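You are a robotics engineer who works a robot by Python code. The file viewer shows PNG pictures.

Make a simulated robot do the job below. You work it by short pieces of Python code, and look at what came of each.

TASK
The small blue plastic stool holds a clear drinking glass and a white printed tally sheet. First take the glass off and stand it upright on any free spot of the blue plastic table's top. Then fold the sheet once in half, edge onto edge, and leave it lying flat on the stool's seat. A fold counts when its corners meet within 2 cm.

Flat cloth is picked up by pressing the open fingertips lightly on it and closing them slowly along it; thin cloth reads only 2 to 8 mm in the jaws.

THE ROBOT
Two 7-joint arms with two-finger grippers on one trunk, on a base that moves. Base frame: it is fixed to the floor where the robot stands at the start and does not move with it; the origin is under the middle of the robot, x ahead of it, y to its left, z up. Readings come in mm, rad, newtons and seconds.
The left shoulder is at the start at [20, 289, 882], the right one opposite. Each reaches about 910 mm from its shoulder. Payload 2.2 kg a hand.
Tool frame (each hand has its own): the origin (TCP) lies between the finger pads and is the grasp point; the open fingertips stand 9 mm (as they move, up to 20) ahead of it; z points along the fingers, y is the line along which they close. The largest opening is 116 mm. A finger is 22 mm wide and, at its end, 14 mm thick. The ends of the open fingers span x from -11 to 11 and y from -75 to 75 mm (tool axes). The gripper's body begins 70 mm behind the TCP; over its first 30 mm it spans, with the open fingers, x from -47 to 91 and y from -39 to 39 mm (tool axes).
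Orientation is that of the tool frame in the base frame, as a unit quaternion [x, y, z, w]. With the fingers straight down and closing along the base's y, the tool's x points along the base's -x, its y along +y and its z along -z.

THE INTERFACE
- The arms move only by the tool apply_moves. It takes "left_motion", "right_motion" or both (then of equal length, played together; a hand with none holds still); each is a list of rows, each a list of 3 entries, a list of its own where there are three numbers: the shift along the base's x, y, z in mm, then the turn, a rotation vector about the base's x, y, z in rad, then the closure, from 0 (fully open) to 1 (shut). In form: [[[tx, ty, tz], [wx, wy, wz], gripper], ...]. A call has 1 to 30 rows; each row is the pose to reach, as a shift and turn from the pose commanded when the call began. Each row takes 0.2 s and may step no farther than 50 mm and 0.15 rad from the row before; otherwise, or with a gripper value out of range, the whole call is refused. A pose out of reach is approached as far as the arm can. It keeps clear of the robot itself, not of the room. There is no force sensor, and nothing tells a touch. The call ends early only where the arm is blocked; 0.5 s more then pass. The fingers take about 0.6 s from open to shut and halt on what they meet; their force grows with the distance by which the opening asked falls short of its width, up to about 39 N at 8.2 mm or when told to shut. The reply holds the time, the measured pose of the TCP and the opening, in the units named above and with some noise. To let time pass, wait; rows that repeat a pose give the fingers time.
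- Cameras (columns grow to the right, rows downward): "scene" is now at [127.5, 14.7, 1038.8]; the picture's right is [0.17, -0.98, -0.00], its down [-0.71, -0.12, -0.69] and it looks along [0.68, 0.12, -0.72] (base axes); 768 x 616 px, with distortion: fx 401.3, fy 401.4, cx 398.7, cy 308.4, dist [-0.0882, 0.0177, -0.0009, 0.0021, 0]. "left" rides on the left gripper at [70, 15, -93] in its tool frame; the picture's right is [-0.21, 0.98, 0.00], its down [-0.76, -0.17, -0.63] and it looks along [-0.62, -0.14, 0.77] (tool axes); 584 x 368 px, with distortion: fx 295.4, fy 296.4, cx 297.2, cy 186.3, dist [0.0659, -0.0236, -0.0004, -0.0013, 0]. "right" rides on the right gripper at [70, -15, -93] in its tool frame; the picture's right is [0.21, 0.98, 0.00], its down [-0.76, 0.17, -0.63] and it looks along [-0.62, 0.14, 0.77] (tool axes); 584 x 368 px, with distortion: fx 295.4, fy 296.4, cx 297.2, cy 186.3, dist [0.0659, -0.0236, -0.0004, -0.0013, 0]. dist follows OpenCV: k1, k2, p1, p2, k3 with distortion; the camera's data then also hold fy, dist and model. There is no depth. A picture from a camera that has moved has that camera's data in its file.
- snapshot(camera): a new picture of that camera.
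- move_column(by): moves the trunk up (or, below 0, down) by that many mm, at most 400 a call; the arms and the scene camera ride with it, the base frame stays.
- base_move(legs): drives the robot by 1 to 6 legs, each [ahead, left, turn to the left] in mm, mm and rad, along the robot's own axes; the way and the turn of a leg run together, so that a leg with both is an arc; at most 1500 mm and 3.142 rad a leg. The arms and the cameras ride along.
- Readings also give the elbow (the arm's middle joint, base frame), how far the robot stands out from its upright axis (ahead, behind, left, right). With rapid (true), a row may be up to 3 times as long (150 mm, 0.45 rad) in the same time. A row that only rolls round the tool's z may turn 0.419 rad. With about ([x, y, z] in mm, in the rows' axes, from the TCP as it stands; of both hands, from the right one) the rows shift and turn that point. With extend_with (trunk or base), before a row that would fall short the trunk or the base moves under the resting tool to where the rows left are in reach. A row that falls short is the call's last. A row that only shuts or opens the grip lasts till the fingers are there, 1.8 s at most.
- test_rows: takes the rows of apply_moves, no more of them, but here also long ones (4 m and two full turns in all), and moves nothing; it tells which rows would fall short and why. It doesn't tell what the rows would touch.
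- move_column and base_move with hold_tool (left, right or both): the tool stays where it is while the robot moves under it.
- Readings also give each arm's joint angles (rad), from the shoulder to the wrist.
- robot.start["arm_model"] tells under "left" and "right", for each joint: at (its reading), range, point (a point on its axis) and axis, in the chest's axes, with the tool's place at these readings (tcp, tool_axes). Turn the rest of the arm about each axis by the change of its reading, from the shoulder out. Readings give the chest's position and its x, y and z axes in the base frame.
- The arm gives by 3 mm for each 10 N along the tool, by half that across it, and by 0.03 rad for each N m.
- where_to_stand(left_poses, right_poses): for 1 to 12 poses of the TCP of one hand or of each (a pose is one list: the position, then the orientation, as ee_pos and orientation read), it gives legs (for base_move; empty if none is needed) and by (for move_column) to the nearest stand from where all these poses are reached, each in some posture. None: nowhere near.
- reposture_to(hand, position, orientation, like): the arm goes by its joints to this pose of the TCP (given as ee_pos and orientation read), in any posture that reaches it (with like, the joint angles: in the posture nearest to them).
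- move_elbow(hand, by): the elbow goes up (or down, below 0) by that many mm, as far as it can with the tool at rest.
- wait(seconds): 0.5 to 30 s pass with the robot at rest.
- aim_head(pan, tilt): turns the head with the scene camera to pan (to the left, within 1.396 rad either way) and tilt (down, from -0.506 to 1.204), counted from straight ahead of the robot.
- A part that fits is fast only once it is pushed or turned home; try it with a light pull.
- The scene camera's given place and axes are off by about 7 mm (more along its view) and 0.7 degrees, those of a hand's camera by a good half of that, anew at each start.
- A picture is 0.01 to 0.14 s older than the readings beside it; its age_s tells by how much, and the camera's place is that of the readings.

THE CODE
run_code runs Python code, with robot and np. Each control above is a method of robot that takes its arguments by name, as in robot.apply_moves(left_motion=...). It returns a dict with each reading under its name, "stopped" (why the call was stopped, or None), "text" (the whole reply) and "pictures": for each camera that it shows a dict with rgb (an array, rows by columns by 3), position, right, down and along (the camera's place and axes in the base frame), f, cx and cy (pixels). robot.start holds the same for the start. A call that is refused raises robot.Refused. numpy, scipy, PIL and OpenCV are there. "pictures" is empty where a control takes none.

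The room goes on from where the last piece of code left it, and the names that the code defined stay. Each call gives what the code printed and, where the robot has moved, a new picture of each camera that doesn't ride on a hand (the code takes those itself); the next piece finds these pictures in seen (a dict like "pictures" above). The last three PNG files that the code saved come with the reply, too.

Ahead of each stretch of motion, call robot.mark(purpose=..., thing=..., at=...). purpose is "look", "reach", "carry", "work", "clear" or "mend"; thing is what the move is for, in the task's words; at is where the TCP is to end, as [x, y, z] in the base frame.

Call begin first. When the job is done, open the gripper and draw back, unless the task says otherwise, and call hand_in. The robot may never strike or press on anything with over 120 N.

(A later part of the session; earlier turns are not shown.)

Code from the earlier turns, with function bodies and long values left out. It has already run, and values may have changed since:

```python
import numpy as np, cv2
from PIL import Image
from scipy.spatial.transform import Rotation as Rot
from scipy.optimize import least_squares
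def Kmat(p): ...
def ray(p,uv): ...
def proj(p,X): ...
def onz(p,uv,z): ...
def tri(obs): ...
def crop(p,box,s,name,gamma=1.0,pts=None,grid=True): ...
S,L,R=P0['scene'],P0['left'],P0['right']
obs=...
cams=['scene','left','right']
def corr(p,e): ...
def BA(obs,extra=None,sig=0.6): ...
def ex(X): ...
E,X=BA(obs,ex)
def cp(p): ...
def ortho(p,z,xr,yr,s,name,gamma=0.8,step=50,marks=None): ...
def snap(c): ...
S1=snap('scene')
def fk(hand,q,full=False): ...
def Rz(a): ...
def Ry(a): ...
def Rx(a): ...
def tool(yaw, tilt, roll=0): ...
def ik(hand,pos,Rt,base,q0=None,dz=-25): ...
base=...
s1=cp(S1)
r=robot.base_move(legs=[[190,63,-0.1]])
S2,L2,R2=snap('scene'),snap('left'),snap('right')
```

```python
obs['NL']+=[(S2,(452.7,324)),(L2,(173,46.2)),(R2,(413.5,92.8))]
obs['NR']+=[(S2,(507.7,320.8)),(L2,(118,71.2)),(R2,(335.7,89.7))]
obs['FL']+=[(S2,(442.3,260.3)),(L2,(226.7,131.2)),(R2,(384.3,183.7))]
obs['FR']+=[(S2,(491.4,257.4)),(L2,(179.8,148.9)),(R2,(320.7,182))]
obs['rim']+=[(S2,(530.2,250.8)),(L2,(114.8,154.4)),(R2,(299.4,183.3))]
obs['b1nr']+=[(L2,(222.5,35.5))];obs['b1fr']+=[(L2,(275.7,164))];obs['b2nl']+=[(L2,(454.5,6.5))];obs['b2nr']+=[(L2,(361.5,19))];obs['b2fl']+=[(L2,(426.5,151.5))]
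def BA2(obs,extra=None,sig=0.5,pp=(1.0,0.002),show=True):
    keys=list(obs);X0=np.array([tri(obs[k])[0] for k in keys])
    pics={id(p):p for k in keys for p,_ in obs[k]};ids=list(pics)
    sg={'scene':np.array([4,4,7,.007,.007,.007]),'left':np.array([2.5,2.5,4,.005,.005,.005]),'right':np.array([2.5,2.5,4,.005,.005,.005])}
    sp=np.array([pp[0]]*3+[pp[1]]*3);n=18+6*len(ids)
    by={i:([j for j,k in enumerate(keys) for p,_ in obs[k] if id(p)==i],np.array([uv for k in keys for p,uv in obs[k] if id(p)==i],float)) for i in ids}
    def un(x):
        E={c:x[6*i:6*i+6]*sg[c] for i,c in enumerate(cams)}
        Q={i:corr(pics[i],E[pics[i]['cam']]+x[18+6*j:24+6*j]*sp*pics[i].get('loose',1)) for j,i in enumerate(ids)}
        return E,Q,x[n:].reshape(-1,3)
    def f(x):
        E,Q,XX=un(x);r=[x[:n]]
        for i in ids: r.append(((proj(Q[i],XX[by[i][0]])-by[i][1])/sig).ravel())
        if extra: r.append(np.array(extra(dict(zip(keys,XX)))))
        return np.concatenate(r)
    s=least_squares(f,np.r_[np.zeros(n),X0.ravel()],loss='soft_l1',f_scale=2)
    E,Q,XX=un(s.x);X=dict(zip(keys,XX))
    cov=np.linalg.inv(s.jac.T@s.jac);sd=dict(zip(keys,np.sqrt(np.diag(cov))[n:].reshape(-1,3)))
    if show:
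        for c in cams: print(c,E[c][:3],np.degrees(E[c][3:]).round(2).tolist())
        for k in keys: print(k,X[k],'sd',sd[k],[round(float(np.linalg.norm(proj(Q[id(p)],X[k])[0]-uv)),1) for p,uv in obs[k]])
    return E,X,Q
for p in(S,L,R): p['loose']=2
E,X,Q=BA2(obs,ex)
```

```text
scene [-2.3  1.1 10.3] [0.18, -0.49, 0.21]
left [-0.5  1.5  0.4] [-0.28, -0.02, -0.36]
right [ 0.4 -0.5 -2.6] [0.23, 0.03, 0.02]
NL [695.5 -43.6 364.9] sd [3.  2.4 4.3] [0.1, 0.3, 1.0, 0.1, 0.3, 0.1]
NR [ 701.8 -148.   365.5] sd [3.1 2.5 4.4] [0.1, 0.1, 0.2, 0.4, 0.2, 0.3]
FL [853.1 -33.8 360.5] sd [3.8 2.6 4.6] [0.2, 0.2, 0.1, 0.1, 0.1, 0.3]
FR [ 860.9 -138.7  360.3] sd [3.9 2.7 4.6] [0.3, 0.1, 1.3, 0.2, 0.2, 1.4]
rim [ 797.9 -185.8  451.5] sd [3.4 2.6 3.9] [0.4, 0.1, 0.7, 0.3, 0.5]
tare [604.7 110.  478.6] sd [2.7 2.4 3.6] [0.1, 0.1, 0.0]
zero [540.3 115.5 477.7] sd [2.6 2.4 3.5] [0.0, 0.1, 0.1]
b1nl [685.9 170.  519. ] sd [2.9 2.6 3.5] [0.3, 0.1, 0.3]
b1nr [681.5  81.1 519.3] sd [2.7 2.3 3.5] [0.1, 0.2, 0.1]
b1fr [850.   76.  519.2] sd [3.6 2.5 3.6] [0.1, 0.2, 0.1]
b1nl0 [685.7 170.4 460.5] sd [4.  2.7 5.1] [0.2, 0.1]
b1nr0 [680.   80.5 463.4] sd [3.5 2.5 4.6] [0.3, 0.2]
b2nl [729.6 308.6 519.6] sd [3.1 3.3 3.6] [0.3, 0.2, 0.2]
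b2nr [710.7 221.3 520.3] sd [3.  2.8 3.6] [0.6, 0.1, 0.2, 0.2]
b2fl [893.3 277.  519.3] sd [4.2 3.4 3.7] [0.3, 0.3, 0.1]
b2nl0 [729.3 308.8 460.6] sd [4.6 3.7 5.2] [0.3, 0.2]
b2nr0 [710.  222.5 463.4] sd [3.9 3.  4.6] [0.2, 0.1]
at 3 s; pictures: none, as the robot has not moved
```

```python
from scipy.interpolate import PchipInterpolator
from scipy.spatial.transform import Slerp
CMD={}
def sync(r,hands=('left','right')):
    for h in hands:
        g=CMD[h][2] if h in CMD else 0.
        CMD[h]=(np.array(r[h+'_ee_pos'],float),Rot.from_quat(r[h+'_orientation']).as_matrix(),g)
sync(R2['r'])
def path(h,keys,n=None,vmax=42,wmax=0.13,ease=True,start=None):
    """keys: list of (pos,R,grip); smooth path from the commanded pose; gives absolute poses"""
    ks=[start or CMD[h]]+[(np.array(p,float),M,g) for p,M,g in keys]
    d=[max(np.linalg.norm(b[0]-a[0])/vmax,Rot.from_matrix(b[1]@a[1].T).magnitude()/wmax,abs(b[2]-a[2])/0.25,0.2) for a,b in zip(ks,ks[1:])]
    t=np.r_[0,np.cumsum(d)]
    fp=PchipInterpolator(t,np.array([k[0] for k in ks]));sl=Slerp(t,Rot.from_matrix([k[1] for k in ks]))
    N=n or int(np.ceil(t[-1]))
    while True:
        s=np.arange(1,N+1)/N
        if ease: s=0.6*s+0.4*(3*s*s-2*s**3)
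        tt=np.clip(s*t[-1],0,t[-1])
        out=[(fp(a),sl(a).as_matrix(),float(np.interp(a,t,[k[2] for k in ks]))) for a in tt]
        seq=[ks[0]]+out
        if all(np.linalg.norm(b[0]-a[0])<49 and Rot.from_matrix(b[1]@a[1].T).magnitude()<0.147 for a,b in zip(seq,seq[1:])): return out
        N+=1
def rows(h,poses):
    p0,M0,_=CMD[h]
    return [[(p-p0).round(2).tolist(),Rot.from_matrix(M@M0.T).as_rotvec().round(4).tolist(),round(float(g),4)] for p,M,g in poses]
def args(left,right):
    n=max(len(left or []),len(right or []));a={}
    for h,ps in(('left',left),('right',right)):
        if ps: a[h+'_motion']=rows(h,list(ps)+[ps[-1]]*(n-len(ps)))
    return a
def test(left=None,right=None): print(robot.test_rows(**args(left,right))['text'])
def go(left=None,right=None,**kw):
    global LAST
    r=robot.apply_moves(**args(left,right),**kw);LAST=r
    for h,ps in(('left',left),('right',right)):
        if ps: CMD[h]=ps[-1]
    print('t',r['time'],'stopped',r['stopped'],'trunk',r['trunk travel left (down, up)'])
    for h in('left','right'):
        M=Rot.from_quat(r[h+'_orientation']).as_matrix()
        print(h,r[h+'_ee_pos'],'err',np.array(r[h+'_ee_pos'])-CMD[h][0],'rot err deg',np.degrees(Rot.from_matrix(M@CMD[h][1].T).as_rotvec()),'open',r[h+'_opening'],'q',r[h+'_joint angles'],'elbow',r[h+'_elbow'])
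    ex=[l for l in r['text'].split('\n') if not l.startswith(('time','left_','right_','trunk t','robot x','stands','chest','head'))]
    if ex: print(ex)
    return r
base=(195.1,54,-0.102)
G=np.array([798,-186,420.])
for o in[(-43,40,0),(-43,45,0),(-43,50,0),(-50,50,0),(-35,50,0)]:
    q,e,el=ik('left',G,tool(*o),base);print(o,e.round(1),q.round(2).tolist(),el)
TG=tool(-43,48,0);zg=TG[:,2]
pl=path('left',[((735,-30,640),tool(-32,30,0),0),(G-105*zg,TG,0),(G,TG,0)])
pr=path('right',[((640,-255,640),tool(4,0,-90),0)],n=12)
print(len(pl),len(pr));test(pl,pr)
```

```text
Traceback (most recent call last):
  File "code14", line 9, in <module>
    sync(R2['r'])
    ~~~~^^^^^^^^^
  File "code14", line 8, in sync
    CMD[h]=(np.array(r[h+'_ee_pos'],float),Rot.from_quat(r[h+'_orientation']).as_matrix(),g)
                     ~^^^^^^^^^^^^^
KeyError: 'left_ee_pos'
at 3 s; pictures: none, as the robot has not moved
```

```python
print(R2['r'],r.keys())
sync(r)
def path(h,keys,n=None,vmax=42,wmax=0.13,ease=True,start=None):
    ks=[start or CMD[h]]+[(np.array(p,float),M,g) for p,M,g in keys]
    d=[max(np.linalg.norm(b[0]-a[0])/vmax,Rot.from_matrix(b[1]@a[1].T).magnitude()/wmax,abs(b[2]-a[2])/0.25,0.2) for a,b in zip(ks,ks[1:])]
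    t=np.r_[0,np.cumsum(d)]
    fp=PchipInterpolator(t,np.array([k[0] for k in ks]));sl=Slerp(t,Rot.from_matrix([k[1] for k in ks]))
    N=n or int(np.ceil(t[-1]))
    while True:
        s=np.arange(1,N+1)/N
        if ease: s=0.6*s+0.4*(3*s*s-2*s**3)
        tt=np.clip(s*t[-1],0,t[-1])
        out=[(fp(a),sl(a).as_matrix(),float(np.interp(a,t,[k[2] for k in ks]))) for a in tt]
        seq=[ks[0]]+out
        if all(np.linalg.norm(b[0]-a[0])<49 and Rot.from_matrix(b[1]@a[1].T).magnitude()<0.147 for a,b in zip(seq,seq[1:])): return out
        N+=1
def rows(h,poses):
    p0,M0,_=CMD[h]
    return [[(p-p0).round(2).tolist(),Rot.from_matrix(M@M0.T).as_rotvec().round(4).tolist(),round(float(g),4)] for p,M,g in poses]
def args(left,right):
    n=max(len(left or []),len(right or []));a={}
    for h,ps in(('left',left),('right',right)):
        if ps: a[h+'_motion']=rows(h,list(ps)+[ps[-1]]*(n-len(ps)))
    return a
def test(left=None,right=None): print(robot.test_rows(**args(left,right))['text'])
def go(left=None,right=None,**kw):
    global LAST
    r=robot.apply_moves(**args(left,right),**kw);LAST=r
    for h,ps in(('left',left),('right',right)):
        if ps: CMD[h]=ps[-1]
    print('t',r['time'],'stopped',r['stopped'],'trunk',r['trunk travel left (down, up)'])
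    for h in('left','right'):
        M=Rot.from_quat(r[h+'_orientation']).as_matrix()
        print(h,r[h+'_ee_pos'],'err',np.array(r[h+'_ee_pos'])-CMD[h][0],'rot err deg',np.degrees(Rot.from_matrix(M@CMD[h][1].T).as_rotvec()),'open',r[h+'_opening'],'q',r[h+'_joint angles'],'elbow',r[h+'_elbow'])
    ex=[l for l in r['text'].split('\n') if not l.startswith(('time','left_','right_','trunk t','robot x','stands','chest','head'))]
    if ex: print(ex)
    return r
base=(195.1,54,-0.102)
G=np.array([798,-186,420.])
for o in[(-43,40,0),(-43,45,0),(-43,50,0),(-50,50,0),(-35,50,0)]:
    q,e,el=ik('left',G,tool(*o),base);print(o,e.round(1),q.round(2).tolist(),el)
TG=tool(-43,48,0);zg=TG[:,2]
pl=path('left',[((735,-30,640),tool(-32,30,0),0),(G-105*zg,TG,0),(G,TG,0)])
pr=path('right',[((640,-255,640),tool(4,0,-90),0)],n=12)
print(len(pl),len(pr));test(pl,pr)
```

```text
{'stopped': None, 'taken': ''} dict_keys(['stopped', 'text', 'time', 'left_ee_pos', 'left_orientation', 'left_opening', 'left_joint angles', 'left_elbow', 'right_ee_pos', 'right_orientation', 'right_opening', 'right_joint angles', 'right_elbow', 'trunk travel left (down, up)', 'robot x, y, heading', 'stands out', 'chest position', 'chest axes', 'head pan, tilt', 'pictures'])
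(-43, 40, 0) 0.0 [1.24, -0.38, 0.97, 0.55, -1.8, -0.44, 0.68] [527.8 149.9 734.4]
(-43, 45, 0) 0.0 [1.3, -0.38, 0.77, 0.64, 1.14, 0.32, -2.05] [535.  152.8 747.5]
(-43, 50, 0) 0.0 [1.31, -0.38, 0.68, 0.7, 0.7, 0.28, -1.54] [537.5 154.6 751.5]
(-50, 50, 0) 0.1 [1.33, -0.38, 0.6, 0.69, 0.66, 0.14, -1.49] [540.1 156.2 756.2]
(-35, 50, 0) 0.0 [1.26, -0.38, 0.82, 0.68, 0.69, 0.45, -1.58] [531.  152.3 738.2]
13 15
every row is in reach
at 3 s; pictures: scene
```

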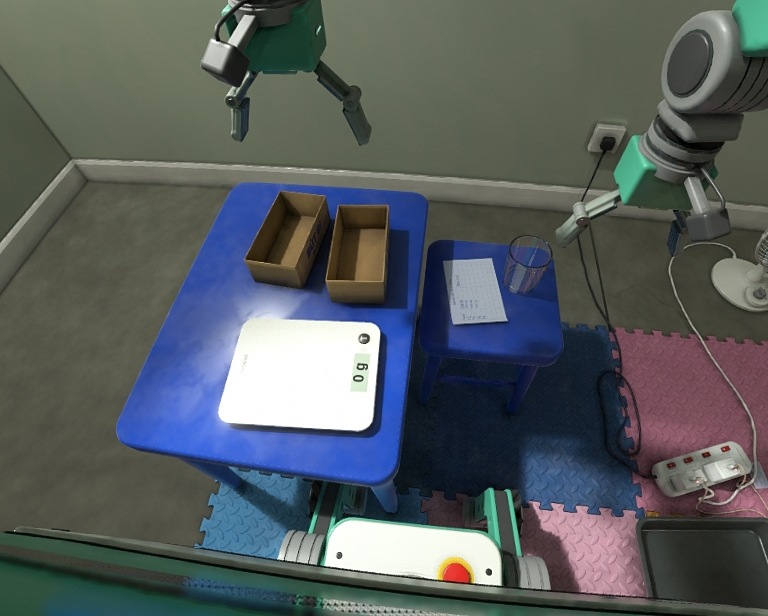

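```python
robot.mark(purpose='reach',thing='clear drinking glass',at=G.tolist())
pl=path('left',[((730,-20,650),tool(-30,28,0),0),(G-105*zg,TG,0)],n=15)
r=go(pl,pr)
S3,L3,R3=snap('scene'),snap('left'),snap('right')
def big(p,name,gamma=0.8,s=2): crop(p,(0,0,p['rgb'].shape[1],p['rgb'].shape[0]),s,name,gamma)
big(L3,'a.png');big(R3,'b.png')
```

```text
t 8.5 stopped None trunk [-25.0, 465.0]
left [741.3, -131.1, 490.8] err [0.4 1.7 0.5] rot err deg [ 0.  -0.   0.3] open 114.7 q [1.503, -0.124, 0.862, 1.335, -2.707, -0.599, 1.785] elbow [588.8, 234.0, 832.4]
right [639.3, -254.8, 639.6] err [-0.7  0.2 -0.4] rot err deg [ 0.2  0.3 -0. ] open 114.5 q [2.33, 0.278, 0.312, 1.908, -0.77, -0.616, -1.049] elbow [447.5, -354.4, 1102.1]
["left joints allow a turn about the tool's z of: [1.222, -2.269]", "right joints allow a turn about the tool's z of: [3.491, -2.269]"]
at 8 s; pictures: scene, a.png, b.png
```

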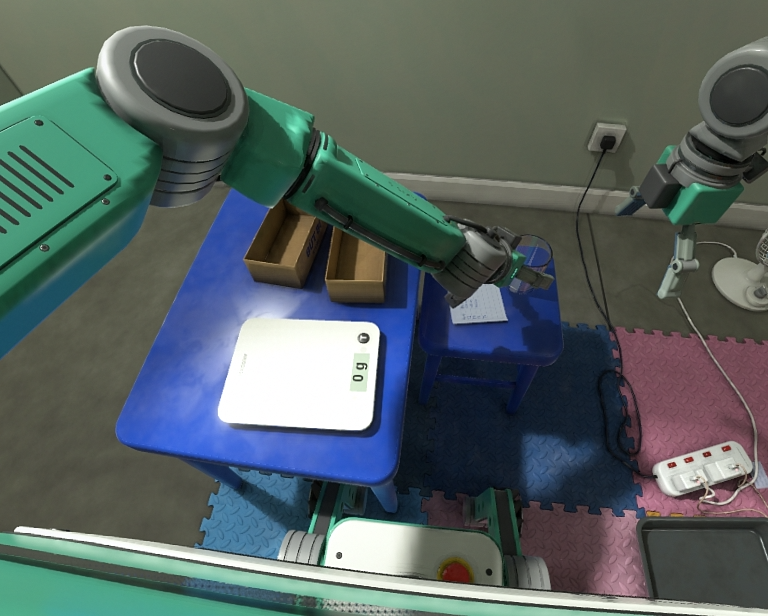

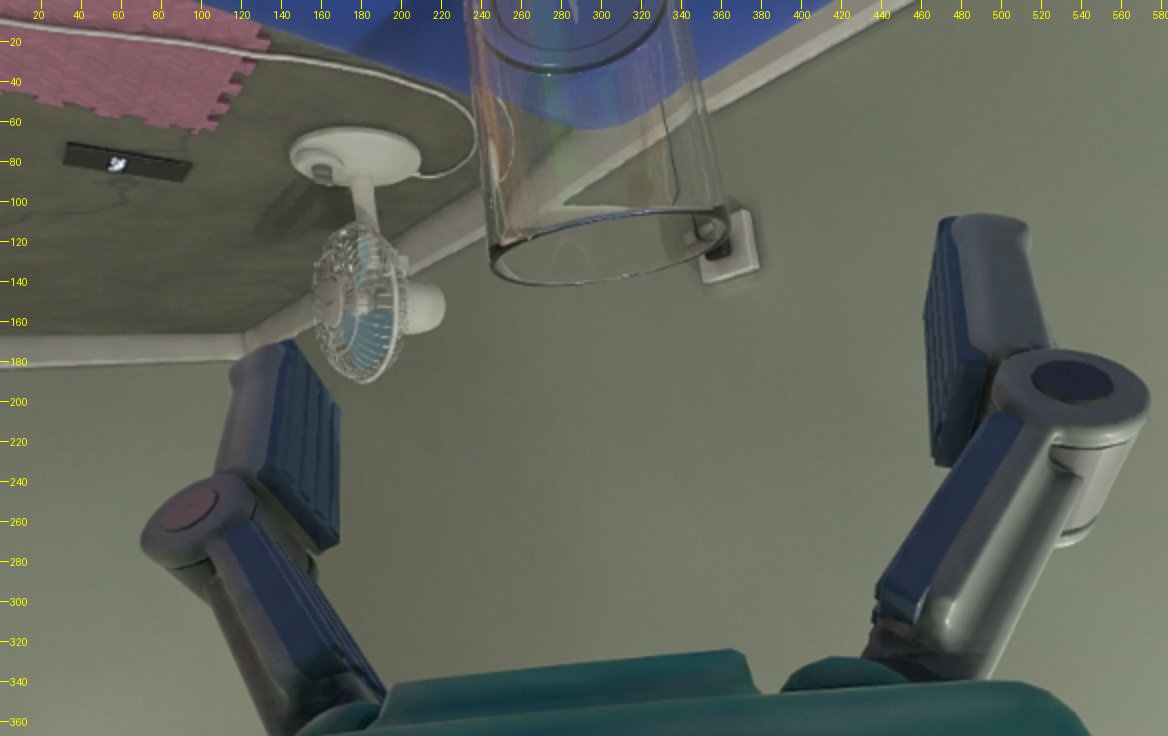

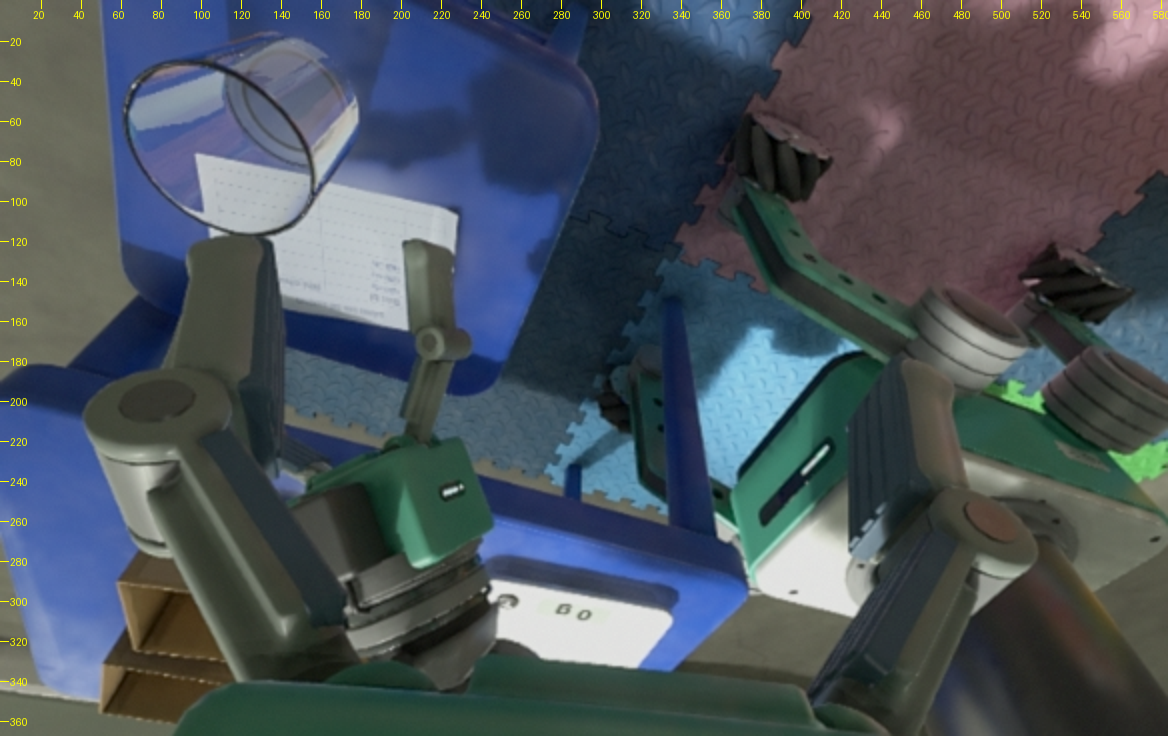

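```python
a=np.linspace(0,2*np.pi,24,endpoint=False)
def circ(c,rad): return np.c_[c[0]+rad*np.cos(a),c[1]+rad*np.sin(a),np.full(len(a),c[2])]
pts=np.r_[circ(X['rim'],38.5),circ([X['rim'][0],X['rim'][1],360],33),[X[k] for k in['NL','NR','FL','FR']]]
crop(L3,(220,0,390,160),6,'a.png',0.8,pts=proj(cp(L3),pts))
crop(R3,(50,5,250,175),6,'b.png',0.8,pts=proj(cp(R3),pts))
```

```text
at 8 s; pictures: a.png, b.png
```

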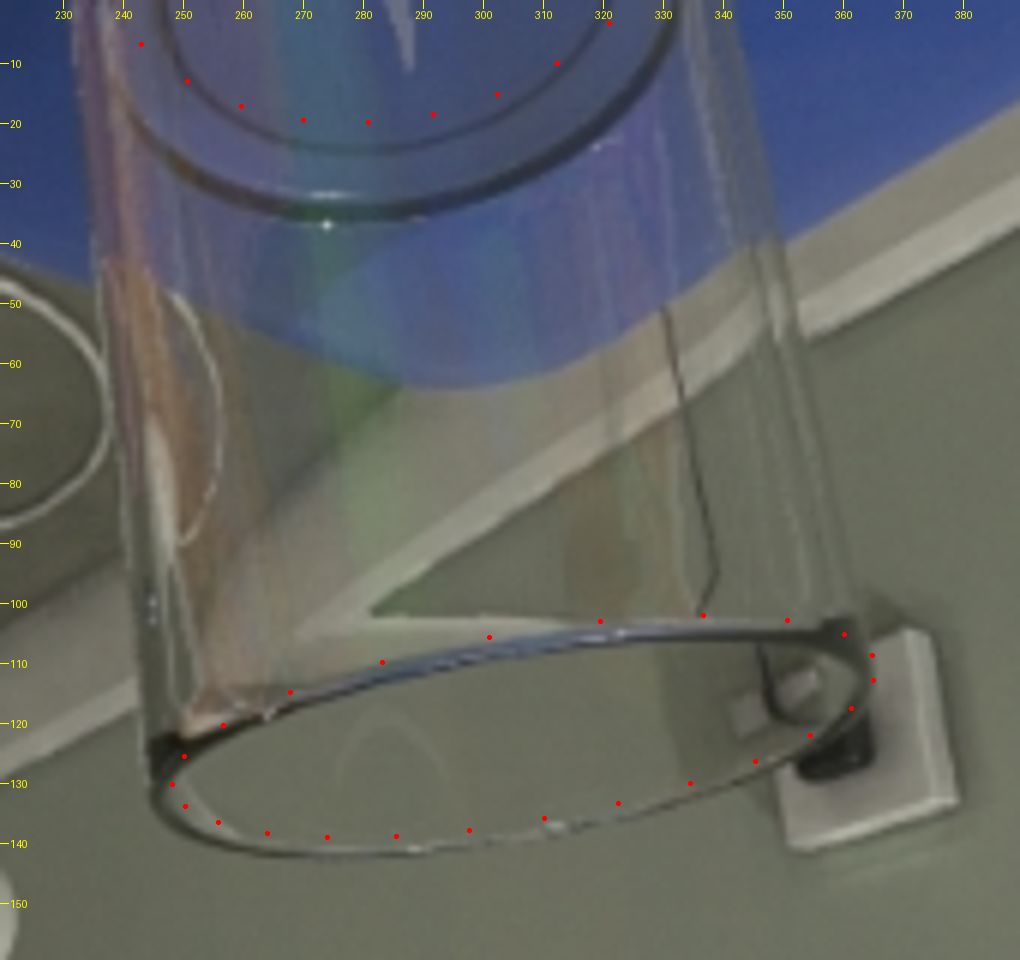

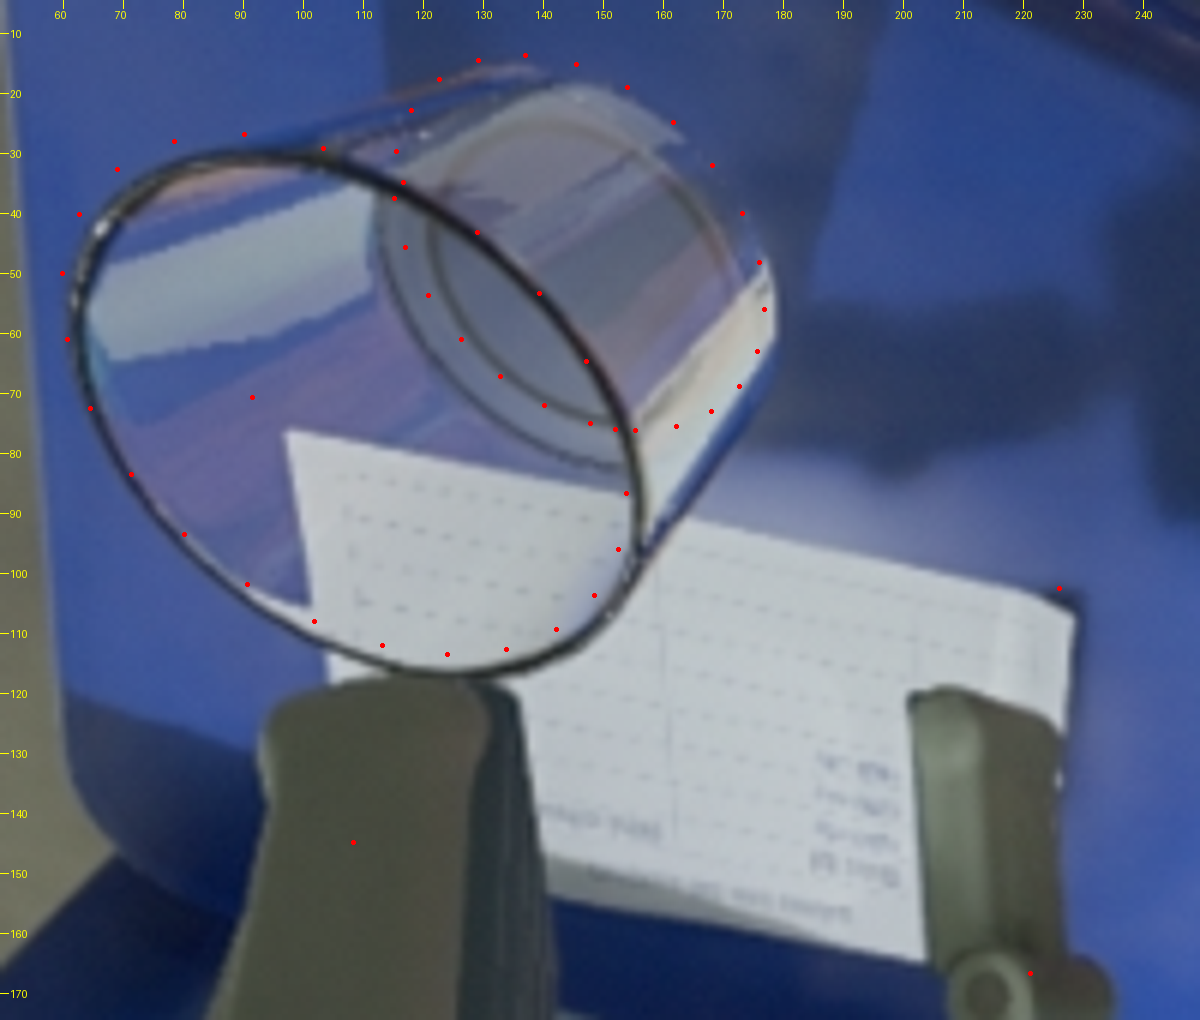

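```python
G=np.array([796.5,-186,421.])
pl=path('left',[(G,TG,0)],n=6)
pl+=[(G,TG,0.2),(G,TG,0.41),(G,TG,0.41)]
r=go(pl)
S4,L4,R4=snap('scene'),snap('left'),snap('right')
big(L4,'a.png');big(R4,'b.png')
```

```text
t 12.0 stopped None trunk [-25.0, 465.0]
left [796.2, -184.0, 420.0] err [-0.3  2.  -1. ] rot err deg [ 0.2 -0.3  0.2] open 76.9 q [1.141, -0.335, 1.019, 0.579, -2.395, -0.335, 1.133] elbow [520.4, 167.2, 726.9]
right [639.3, -254.7, 639.7] err [-0.7  0.3 -0.3] rot err deg [ 0.2  0.3 -0. ] open 114.5 q [2.325, 0.276, 0.311, 1.908, -0.771, -0.613, -1.047] elbow [448.7, -353.0, 1102.5]
["left joints allow a turn about the tool's z of: [0.524, -2.094]"]
at 12 s; pictures: scene, a.png, b.png
```

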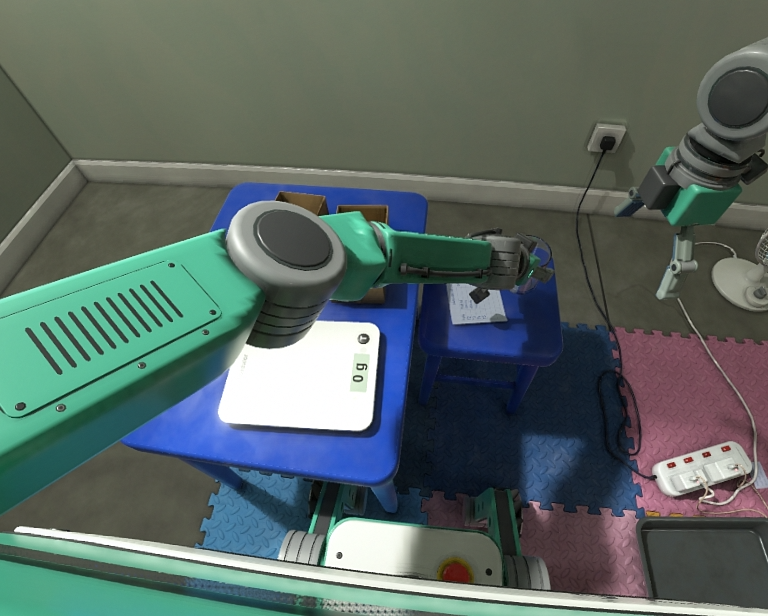

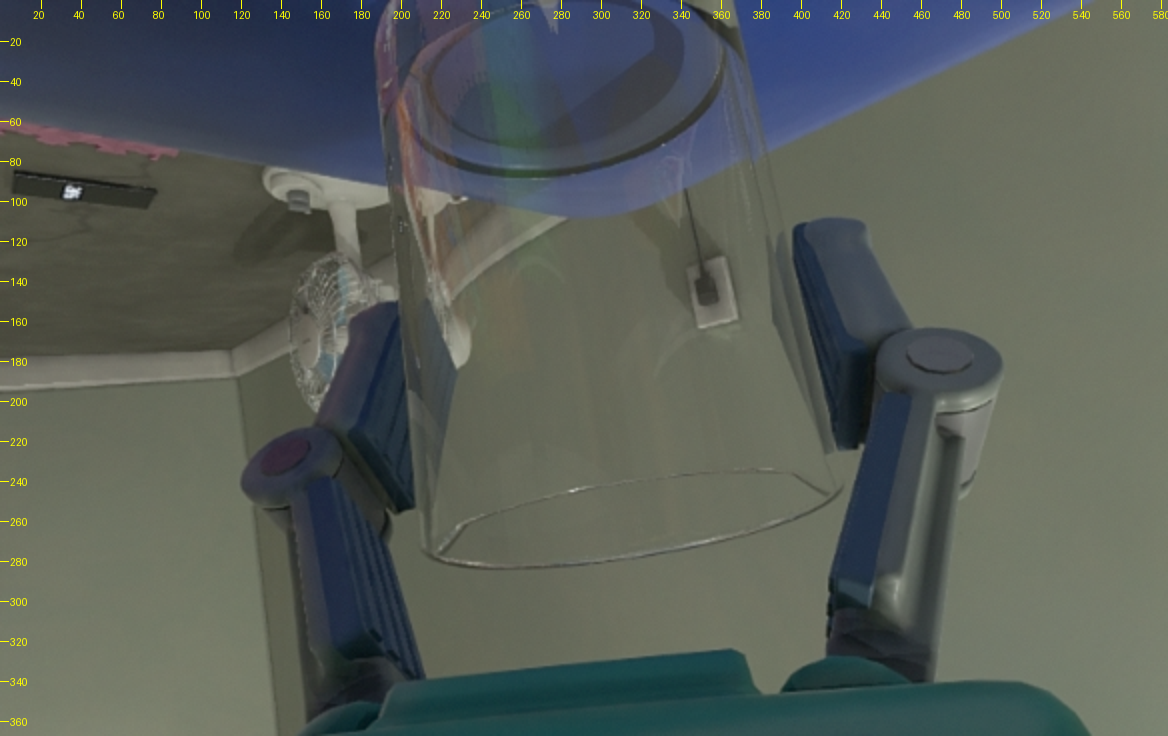

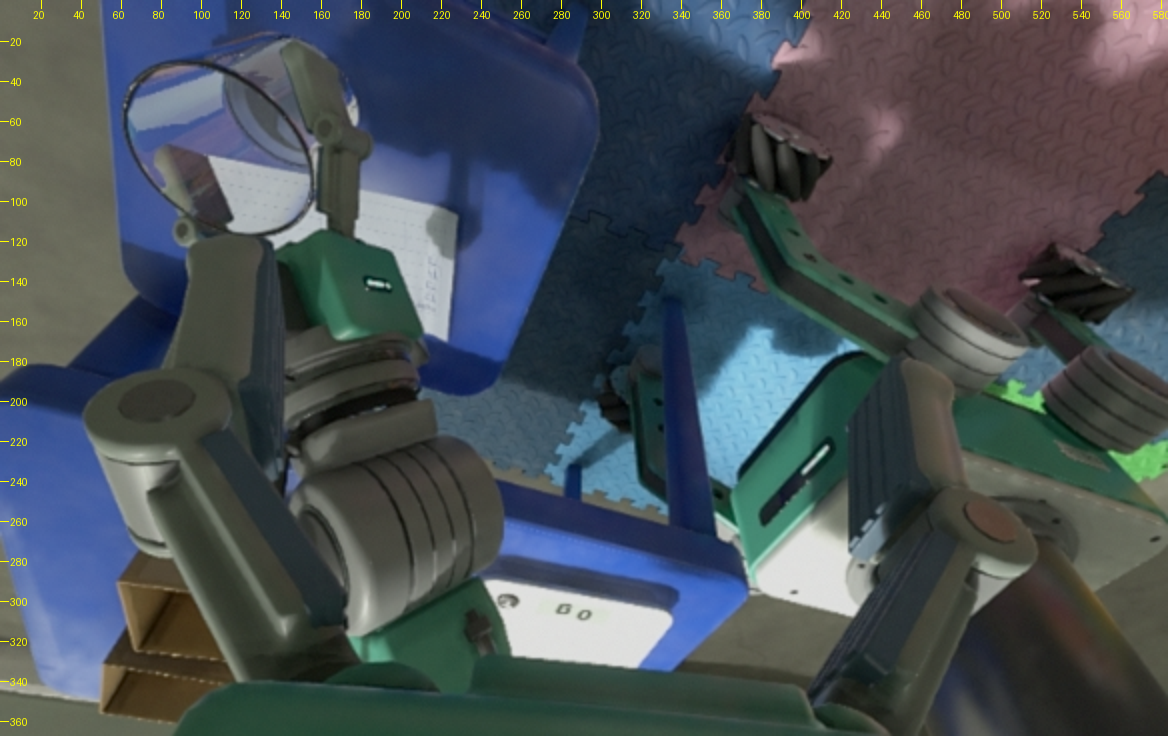

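```python
r=go([(G,TG,0.49),(G,TG,0.49)])
L5=snap('left');big(L5,'a.png')
```

```text
t 12.6 stopped None trunk [-25.0, 465.0]
left [796.1, -184.0, 420.0] err [-0.4  2.  -1. ] rot err deg [ 0.2 -0.3  0.2] open 76.9 q [1.141, -0.335, 1.019, 0.579, -2.395, -0.335, 1.133] elbow [520.4, 167.2, 726.9]
right [639.3, -254.7, 639.6] err [-0.7  0.3 -0.4] rot err deg [ 0.2  0.3 -0. ] open 114.5 q [2.325, 0.276, 0.311, 1.908, -0.771, -0.613, -1.047] elbow [448.7, -353.0, 1102.5]
["left joints allow a turn about the tool's z of: [0.524, -2.094]"]
at 13 s; pictures: scene, a.png
```

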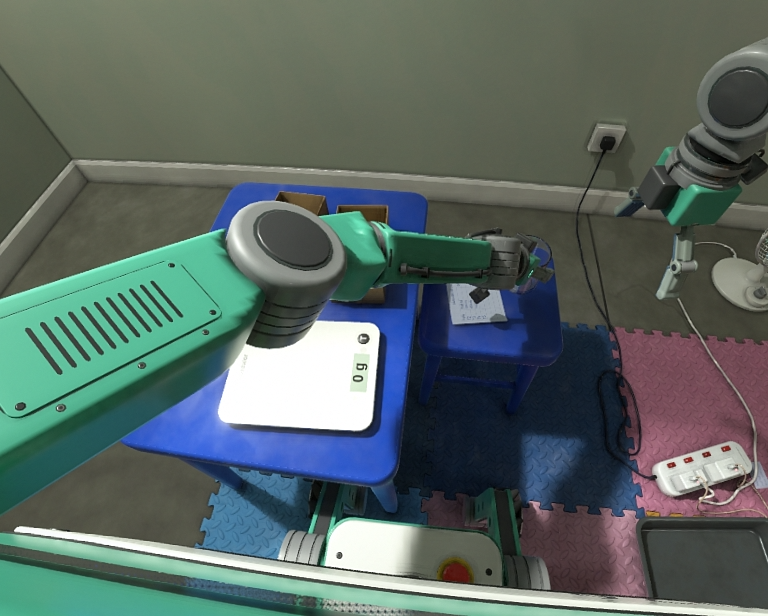

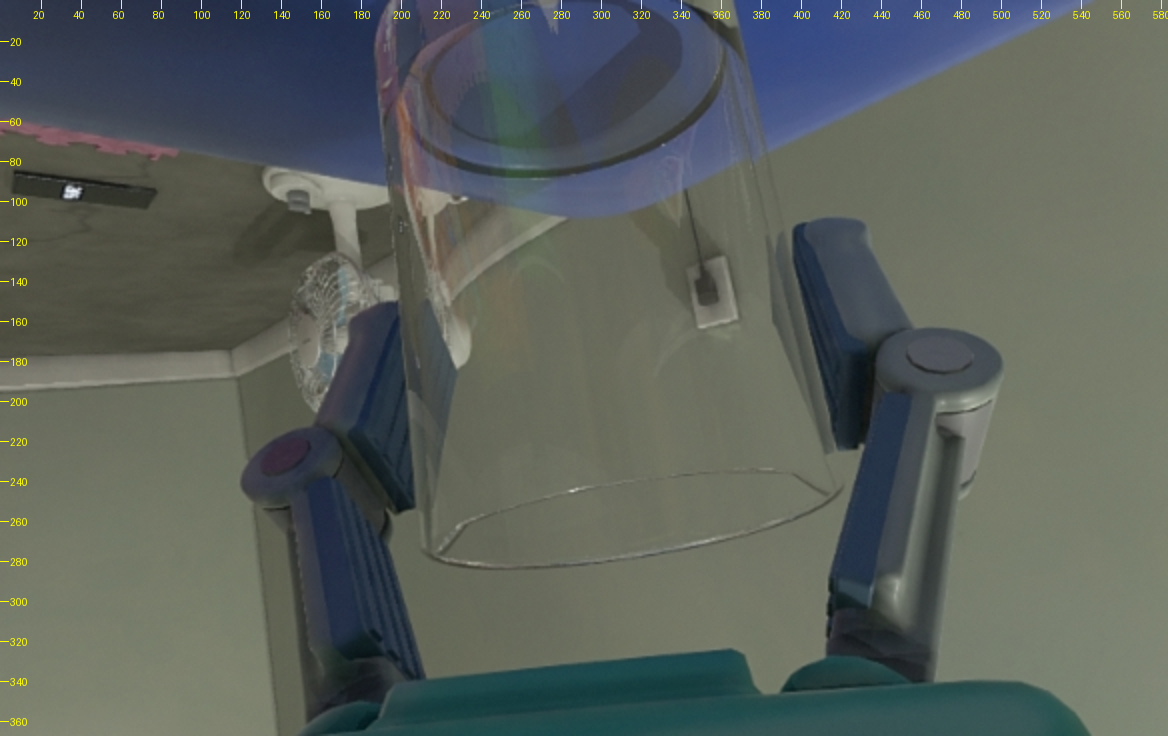

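```python
g=0.49
PL=np.array([645,372,521.5]);TP=tool(-8,48,0)
robot.mark(purpose='carry',thing='clear drinking glass',at=PL.tolist())
pl=path('left',[(G+[-3,3,60],TG,g),((765,-130,590),tool(-41,48,0),g),((705,60,625),tool(-30,48,0),g),((660,290,605),tool(-14,48,0),g),(PL+[0,0,45],TP,g),(PL+[0,0,14],TP,g)],vmax=36)
print(len(pl));test(pl)
for p,M,_ in pl: print(p,end=' ')
```

```text
21
left hand would fall short: row 19, 20, 21 (row 19: joint 3, 5 at its end (1 is at the shoulder); short by 11.0 mm and 0.017 rad; another posture of the arm reaches the last pose; with extend_with the robot looks for a place from which the rows are in reach)
[ 795.9 -185.5  444.9] [ 794.2 -183.8  471.5] [ 791.1 -179.7  501.2] [ 784.3 -168.2  536.2] [ 774.7 -150.2  569.7] [ 764.5 -128.8  590.6] [ 753.3 -100.8  601.8] [740.5 -63.7 611.5] [727.1 -20.8 619. ] [714.3  24.1 623.7] [703.4  66.5 625. ] [694.1 107.9 624. ] [685.8 149.3 621.7] [678.1 190.  618.3] [671.1 228.9 613.9] [664.6 265.3 608.9] [658.2 299.4 603.2] [651.2 337.8 592.7] [646.1 365.7 577.9] [645.  372.  560.6] [645.  372.  535.5]
at 13 s; pictures: scene
```

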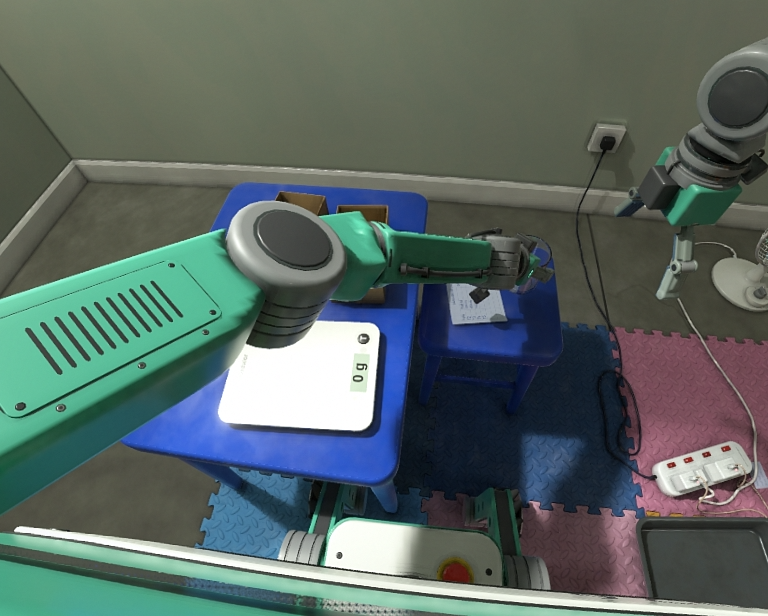

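```python
def carry(PL,yaw):
    TP=tool(yaw,48,0);f=lambda a:tool(-43+(yaw+43)*a,48,0)
    return path('left',[(G+[-3,3,60],TG,g),((768,-130,590),f(.05),g),((715,60,625),f(.35),g),((675,290,605),f(.85),g),(PL+[0,0,45],TP,g),(PL+[0,0,14],TP,g)],vmax=36)
for x in(645,665):
  for yaw in(-20,-30,-43):
    PL=np.array([x,374,521.5]);print(x,yaw,end=' ');test(carry(PL,yaw))
```

```text
645 -20 every row is in reach
645 -30 every row is in reach
645 -43 every row is in reach
665 -20 every row is in reach
665 -30 every row is in reach
665 -43 every row is in reach
at 13 s; pictures: scene
```

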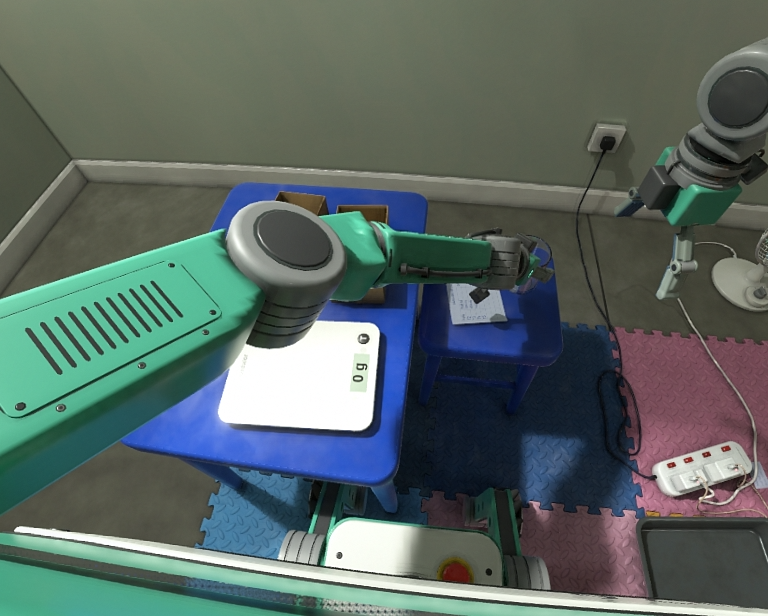

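```python
PL=np.array([650,373,521.5]);TP=tool(-32,48,0)
robot.mark(purpose='carry',thing='clear drinking glass',at=PL.tolist())
r=go(carry(PL,-32))
S6,L6,R6=snap('scene'),snap('left'),snap('right')
big(L6,'a.png');crop(R6,(40,0,310,210),5,'b.png',0.9)
```

```text
t 17.9 stopped None trunk [-25.0, 465.0]
left [650.7, 375.8, 538.0] err [0.7 2.8 2.5] rot err deg [ 0.3 -0.2 -0.1] open 76.9 q [0.796, 1.447, 1.672, 2.224, -2.901, -0.456, 1.052] elbow [331.7, 686.3, 827.5]
right [640.2, -252.5, 639.5] err [ 0.2  2.5 -0.5] rot err deg [ 0.1  0.4 -0. ] open 114.5 q [2.323, 0.286, 0.316, 1.904, -0.78, -0.62, -1.045] elbow [452.1, -354.2, 1098.7]
["left joints allow a turn about the tool's z of: [4.014, -2.094]"]
at 18 s; pictures: scene, a.png, b.png
```

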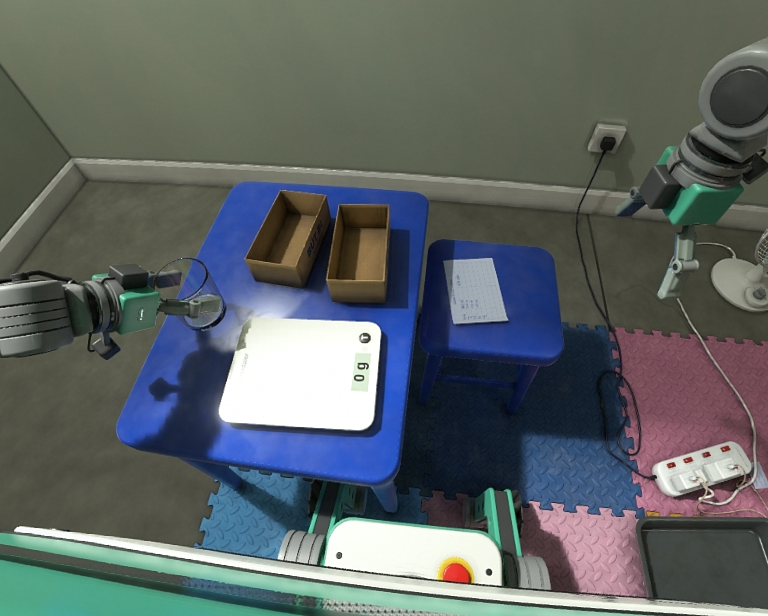

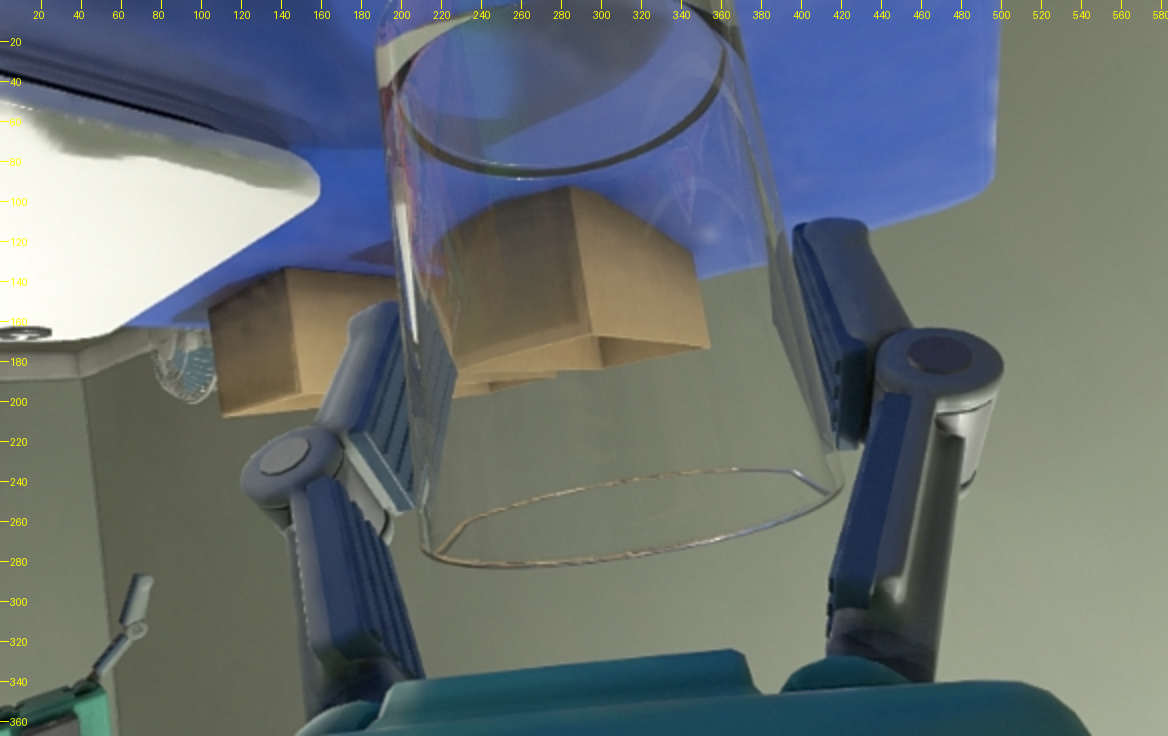

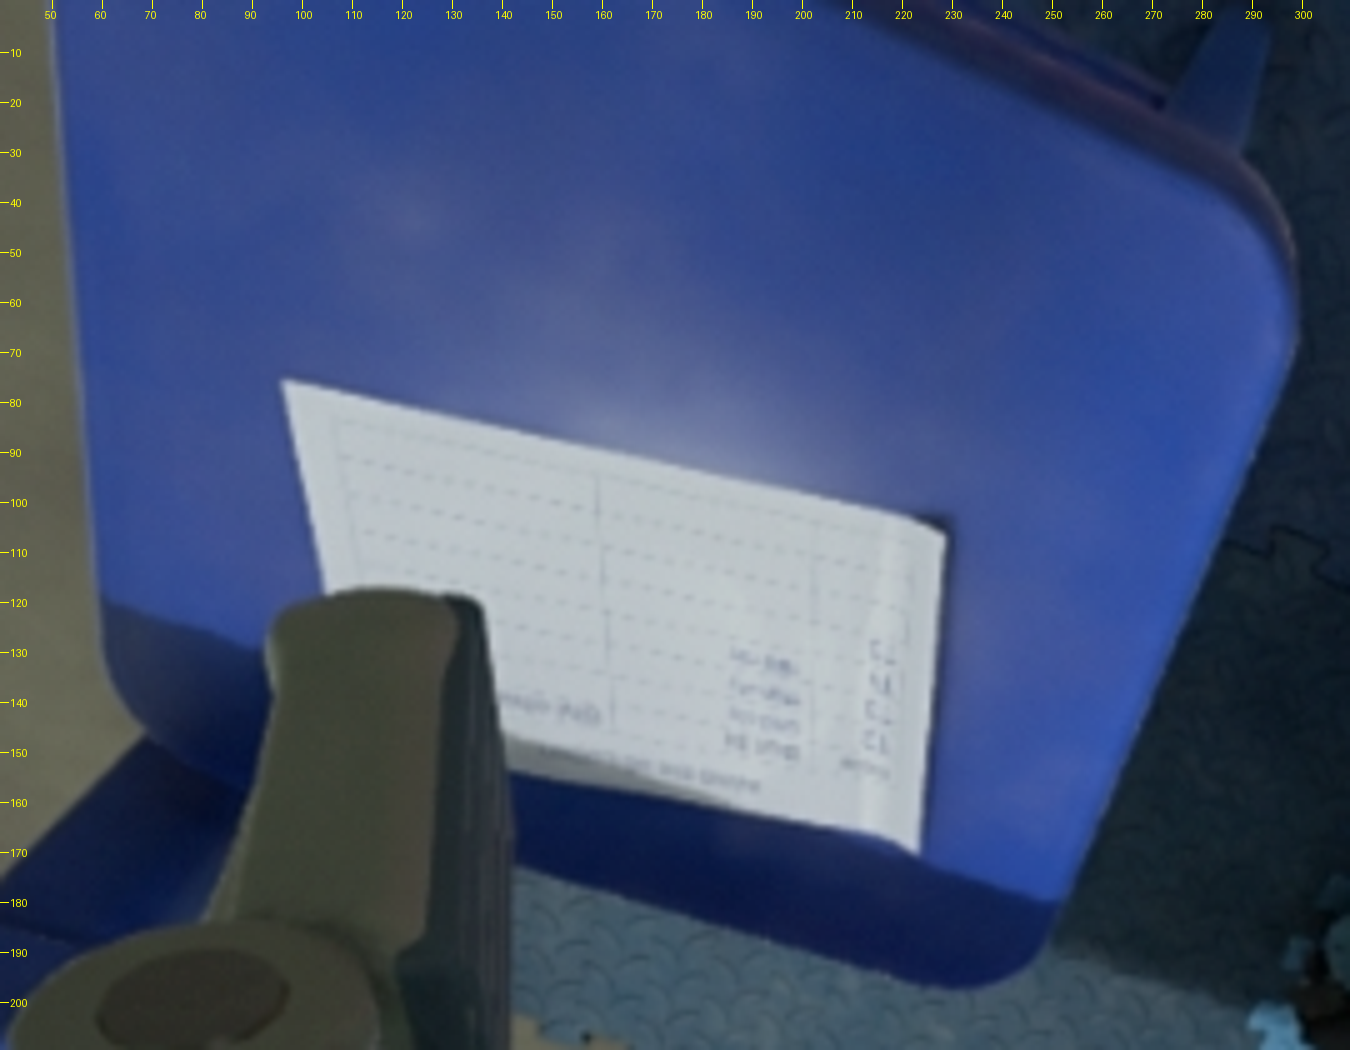

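```python
obs['FR']+=[(R6,(95.8,75.4))];obs['NR']+=[(R6,(228.7,106.3))];obs['NL']+=[(R6,(223,170.5))]
obs['FR']=[o for o in obs['FR'] if o[0] is not R and o[0] is not R2]
obs['b1nl0']+=[(L6,(142.3,133.3))];obs['b1nl']+=[(L6,(150,196))];obs['b1nr0']+=[(L6,(103.3,154))];obs['b1nr']+=[(L6,(110.3,208))];obs['b2fl']+=[(L6,(354.5,173))];obs['tare']+=[(L6,(11,165.5))]
obs['rim']+=[(R3,(108.7,73.5))]
E,X,Q=BA2(obs,ex)
crop(L6,(0,60,380,220),3,'a.png',0.9,pts=proj(Q[id(L6)],[X[k] for k in X if k[0] in'bt']))
```

```text
scene [-1.7 -0.5 12.8] [0.08, -0.39, 0.22]
left [-0.9  2.   0.7] [-0.17, -0.15, -0.54]
right [-0.   0.5 -3.5] [0.42, 0.12, 0.08]
NL [693.  -44.7 369.8] sd [1.2 1.3 2.2] [0.1, 0.4, 1.0, 0.1, 0.3, 0.1, 0.4]
NR [ 699.2 -148.3  370.2] sd [1.1 1.1 2.2] [0.0, 0.0, 0.1, 0.3, 0.3, 0.2, 0.1]
FL [848.8 -35.1 365.3] sd [1.7 1.4 2.3] [0.2, 0.2, 0.1, 0.1, 0.1, 0.2]
FR [ 856.  -138.6  365.3] sd [1.7 1.3 2.3] [0.1, 0.1, 0.0, 0.3, 0.1]
rim [ 795.7 -186.2  454.1] sd [1.4 1.2 2.1] [0.4, 0.3, 0.6, 0.5, 0.5, 0.3]
tare [603.6 108.1 481.7] sd [1.2 1.7 1.8] [0.1, 0.2, 0.1, 0.1]
zero [539.7 113.6 481.1] sd [1.4 1.7 1.9] [0.1, 0.0, 0.0]
b1nl [684.  167.4 522.2] sd [1.2 1.8 1.7] [0.2, 0.2, 0.3, 0.1]
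b1nr [679.6  79.5 523. ] sd [1.1 1.6 1.8] [0.4, 0.3, 0.1, 0.4]
b1fr [845.6  74.5 522.7] sd [1.7 1.7 2. ] [0.3, 0.3, 0.4]
b1nl0 [684.5 167.8 463.1] sd [1.3 1.9 1.7] [0.2, 0.1, 0.0]
b1nr0 [680.4  78.3 463.1] sd [1.3 1.7 1.9] [0.7, 0.1, 0.3]
b2nl [726.3 303.7 523.8] sd [1.6 2.3 1.9] [0.1, 0.1, 0.1]
b2nr [708.3 218.1 523.6] sd [1.4 2.  1.9] [0.7, 0.2, 0.2, 0.2]
b2fl [885.3 271.7 524.6] sd [1.8 2.3 1.8] [0.3, 0.4, 0.7, 0.6]
b2nl0 [727.6 304.9 463.2] sd [2.  2.5 2. ] [0.3, 0.2]
b2nr0 [710.6 220.  463.3] sd [1.9 2.1 2.1] [0.4, 0.3]
at 18 s; pictures: a.png
```

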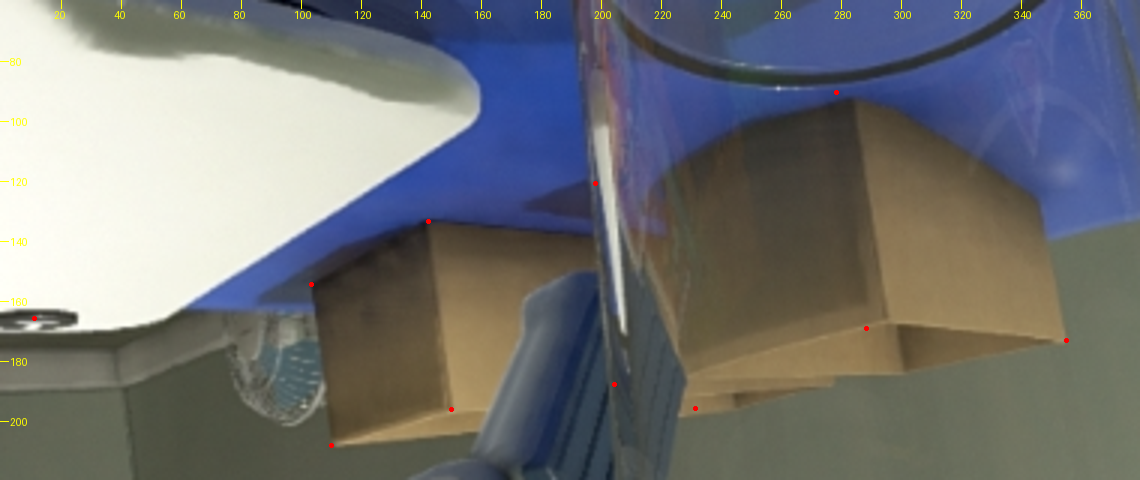

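```python
PL=np.array([649,371,515.5])
r=go([(PL+[0,0,11],TP,g),(PL+[0,0,5],TP,g),(PL+[0,0,2],TP,g),(PL,TP,g)])
L7=snap('left');S7=snap('scene');big(L7,'a.png');crop(S7,(130,240,270,370),7,'b.png')
```

```text
t 19.1 stopped None trunk [-25.0, 465.0]
left [650.0, 373.2, 521.8] err [1.  2.2 6.3] rot err deg [ 0.3 -0.2 -0.4] open 76.9 q [0.422, 1.407, 2.044, 2.196, -2.868, -0.459, 0.962] elbow [323.5, 686.6, 807.8]
right [639.0, -254.1, 640.4] err [-1.   0.9  0.4] rot err deg [ 0.1  0.2 -0. ] open 114.5 q [2.325, 0.288, 0.318, 1.904, -0.778, -0.625, -1.047] elbow [448.1, -356.5, 1098.1]
["left joints allow a turn about the tool's z of: [3.84, -2.269]"]
at 19 s; pictures: scene, a.png, b.png
```

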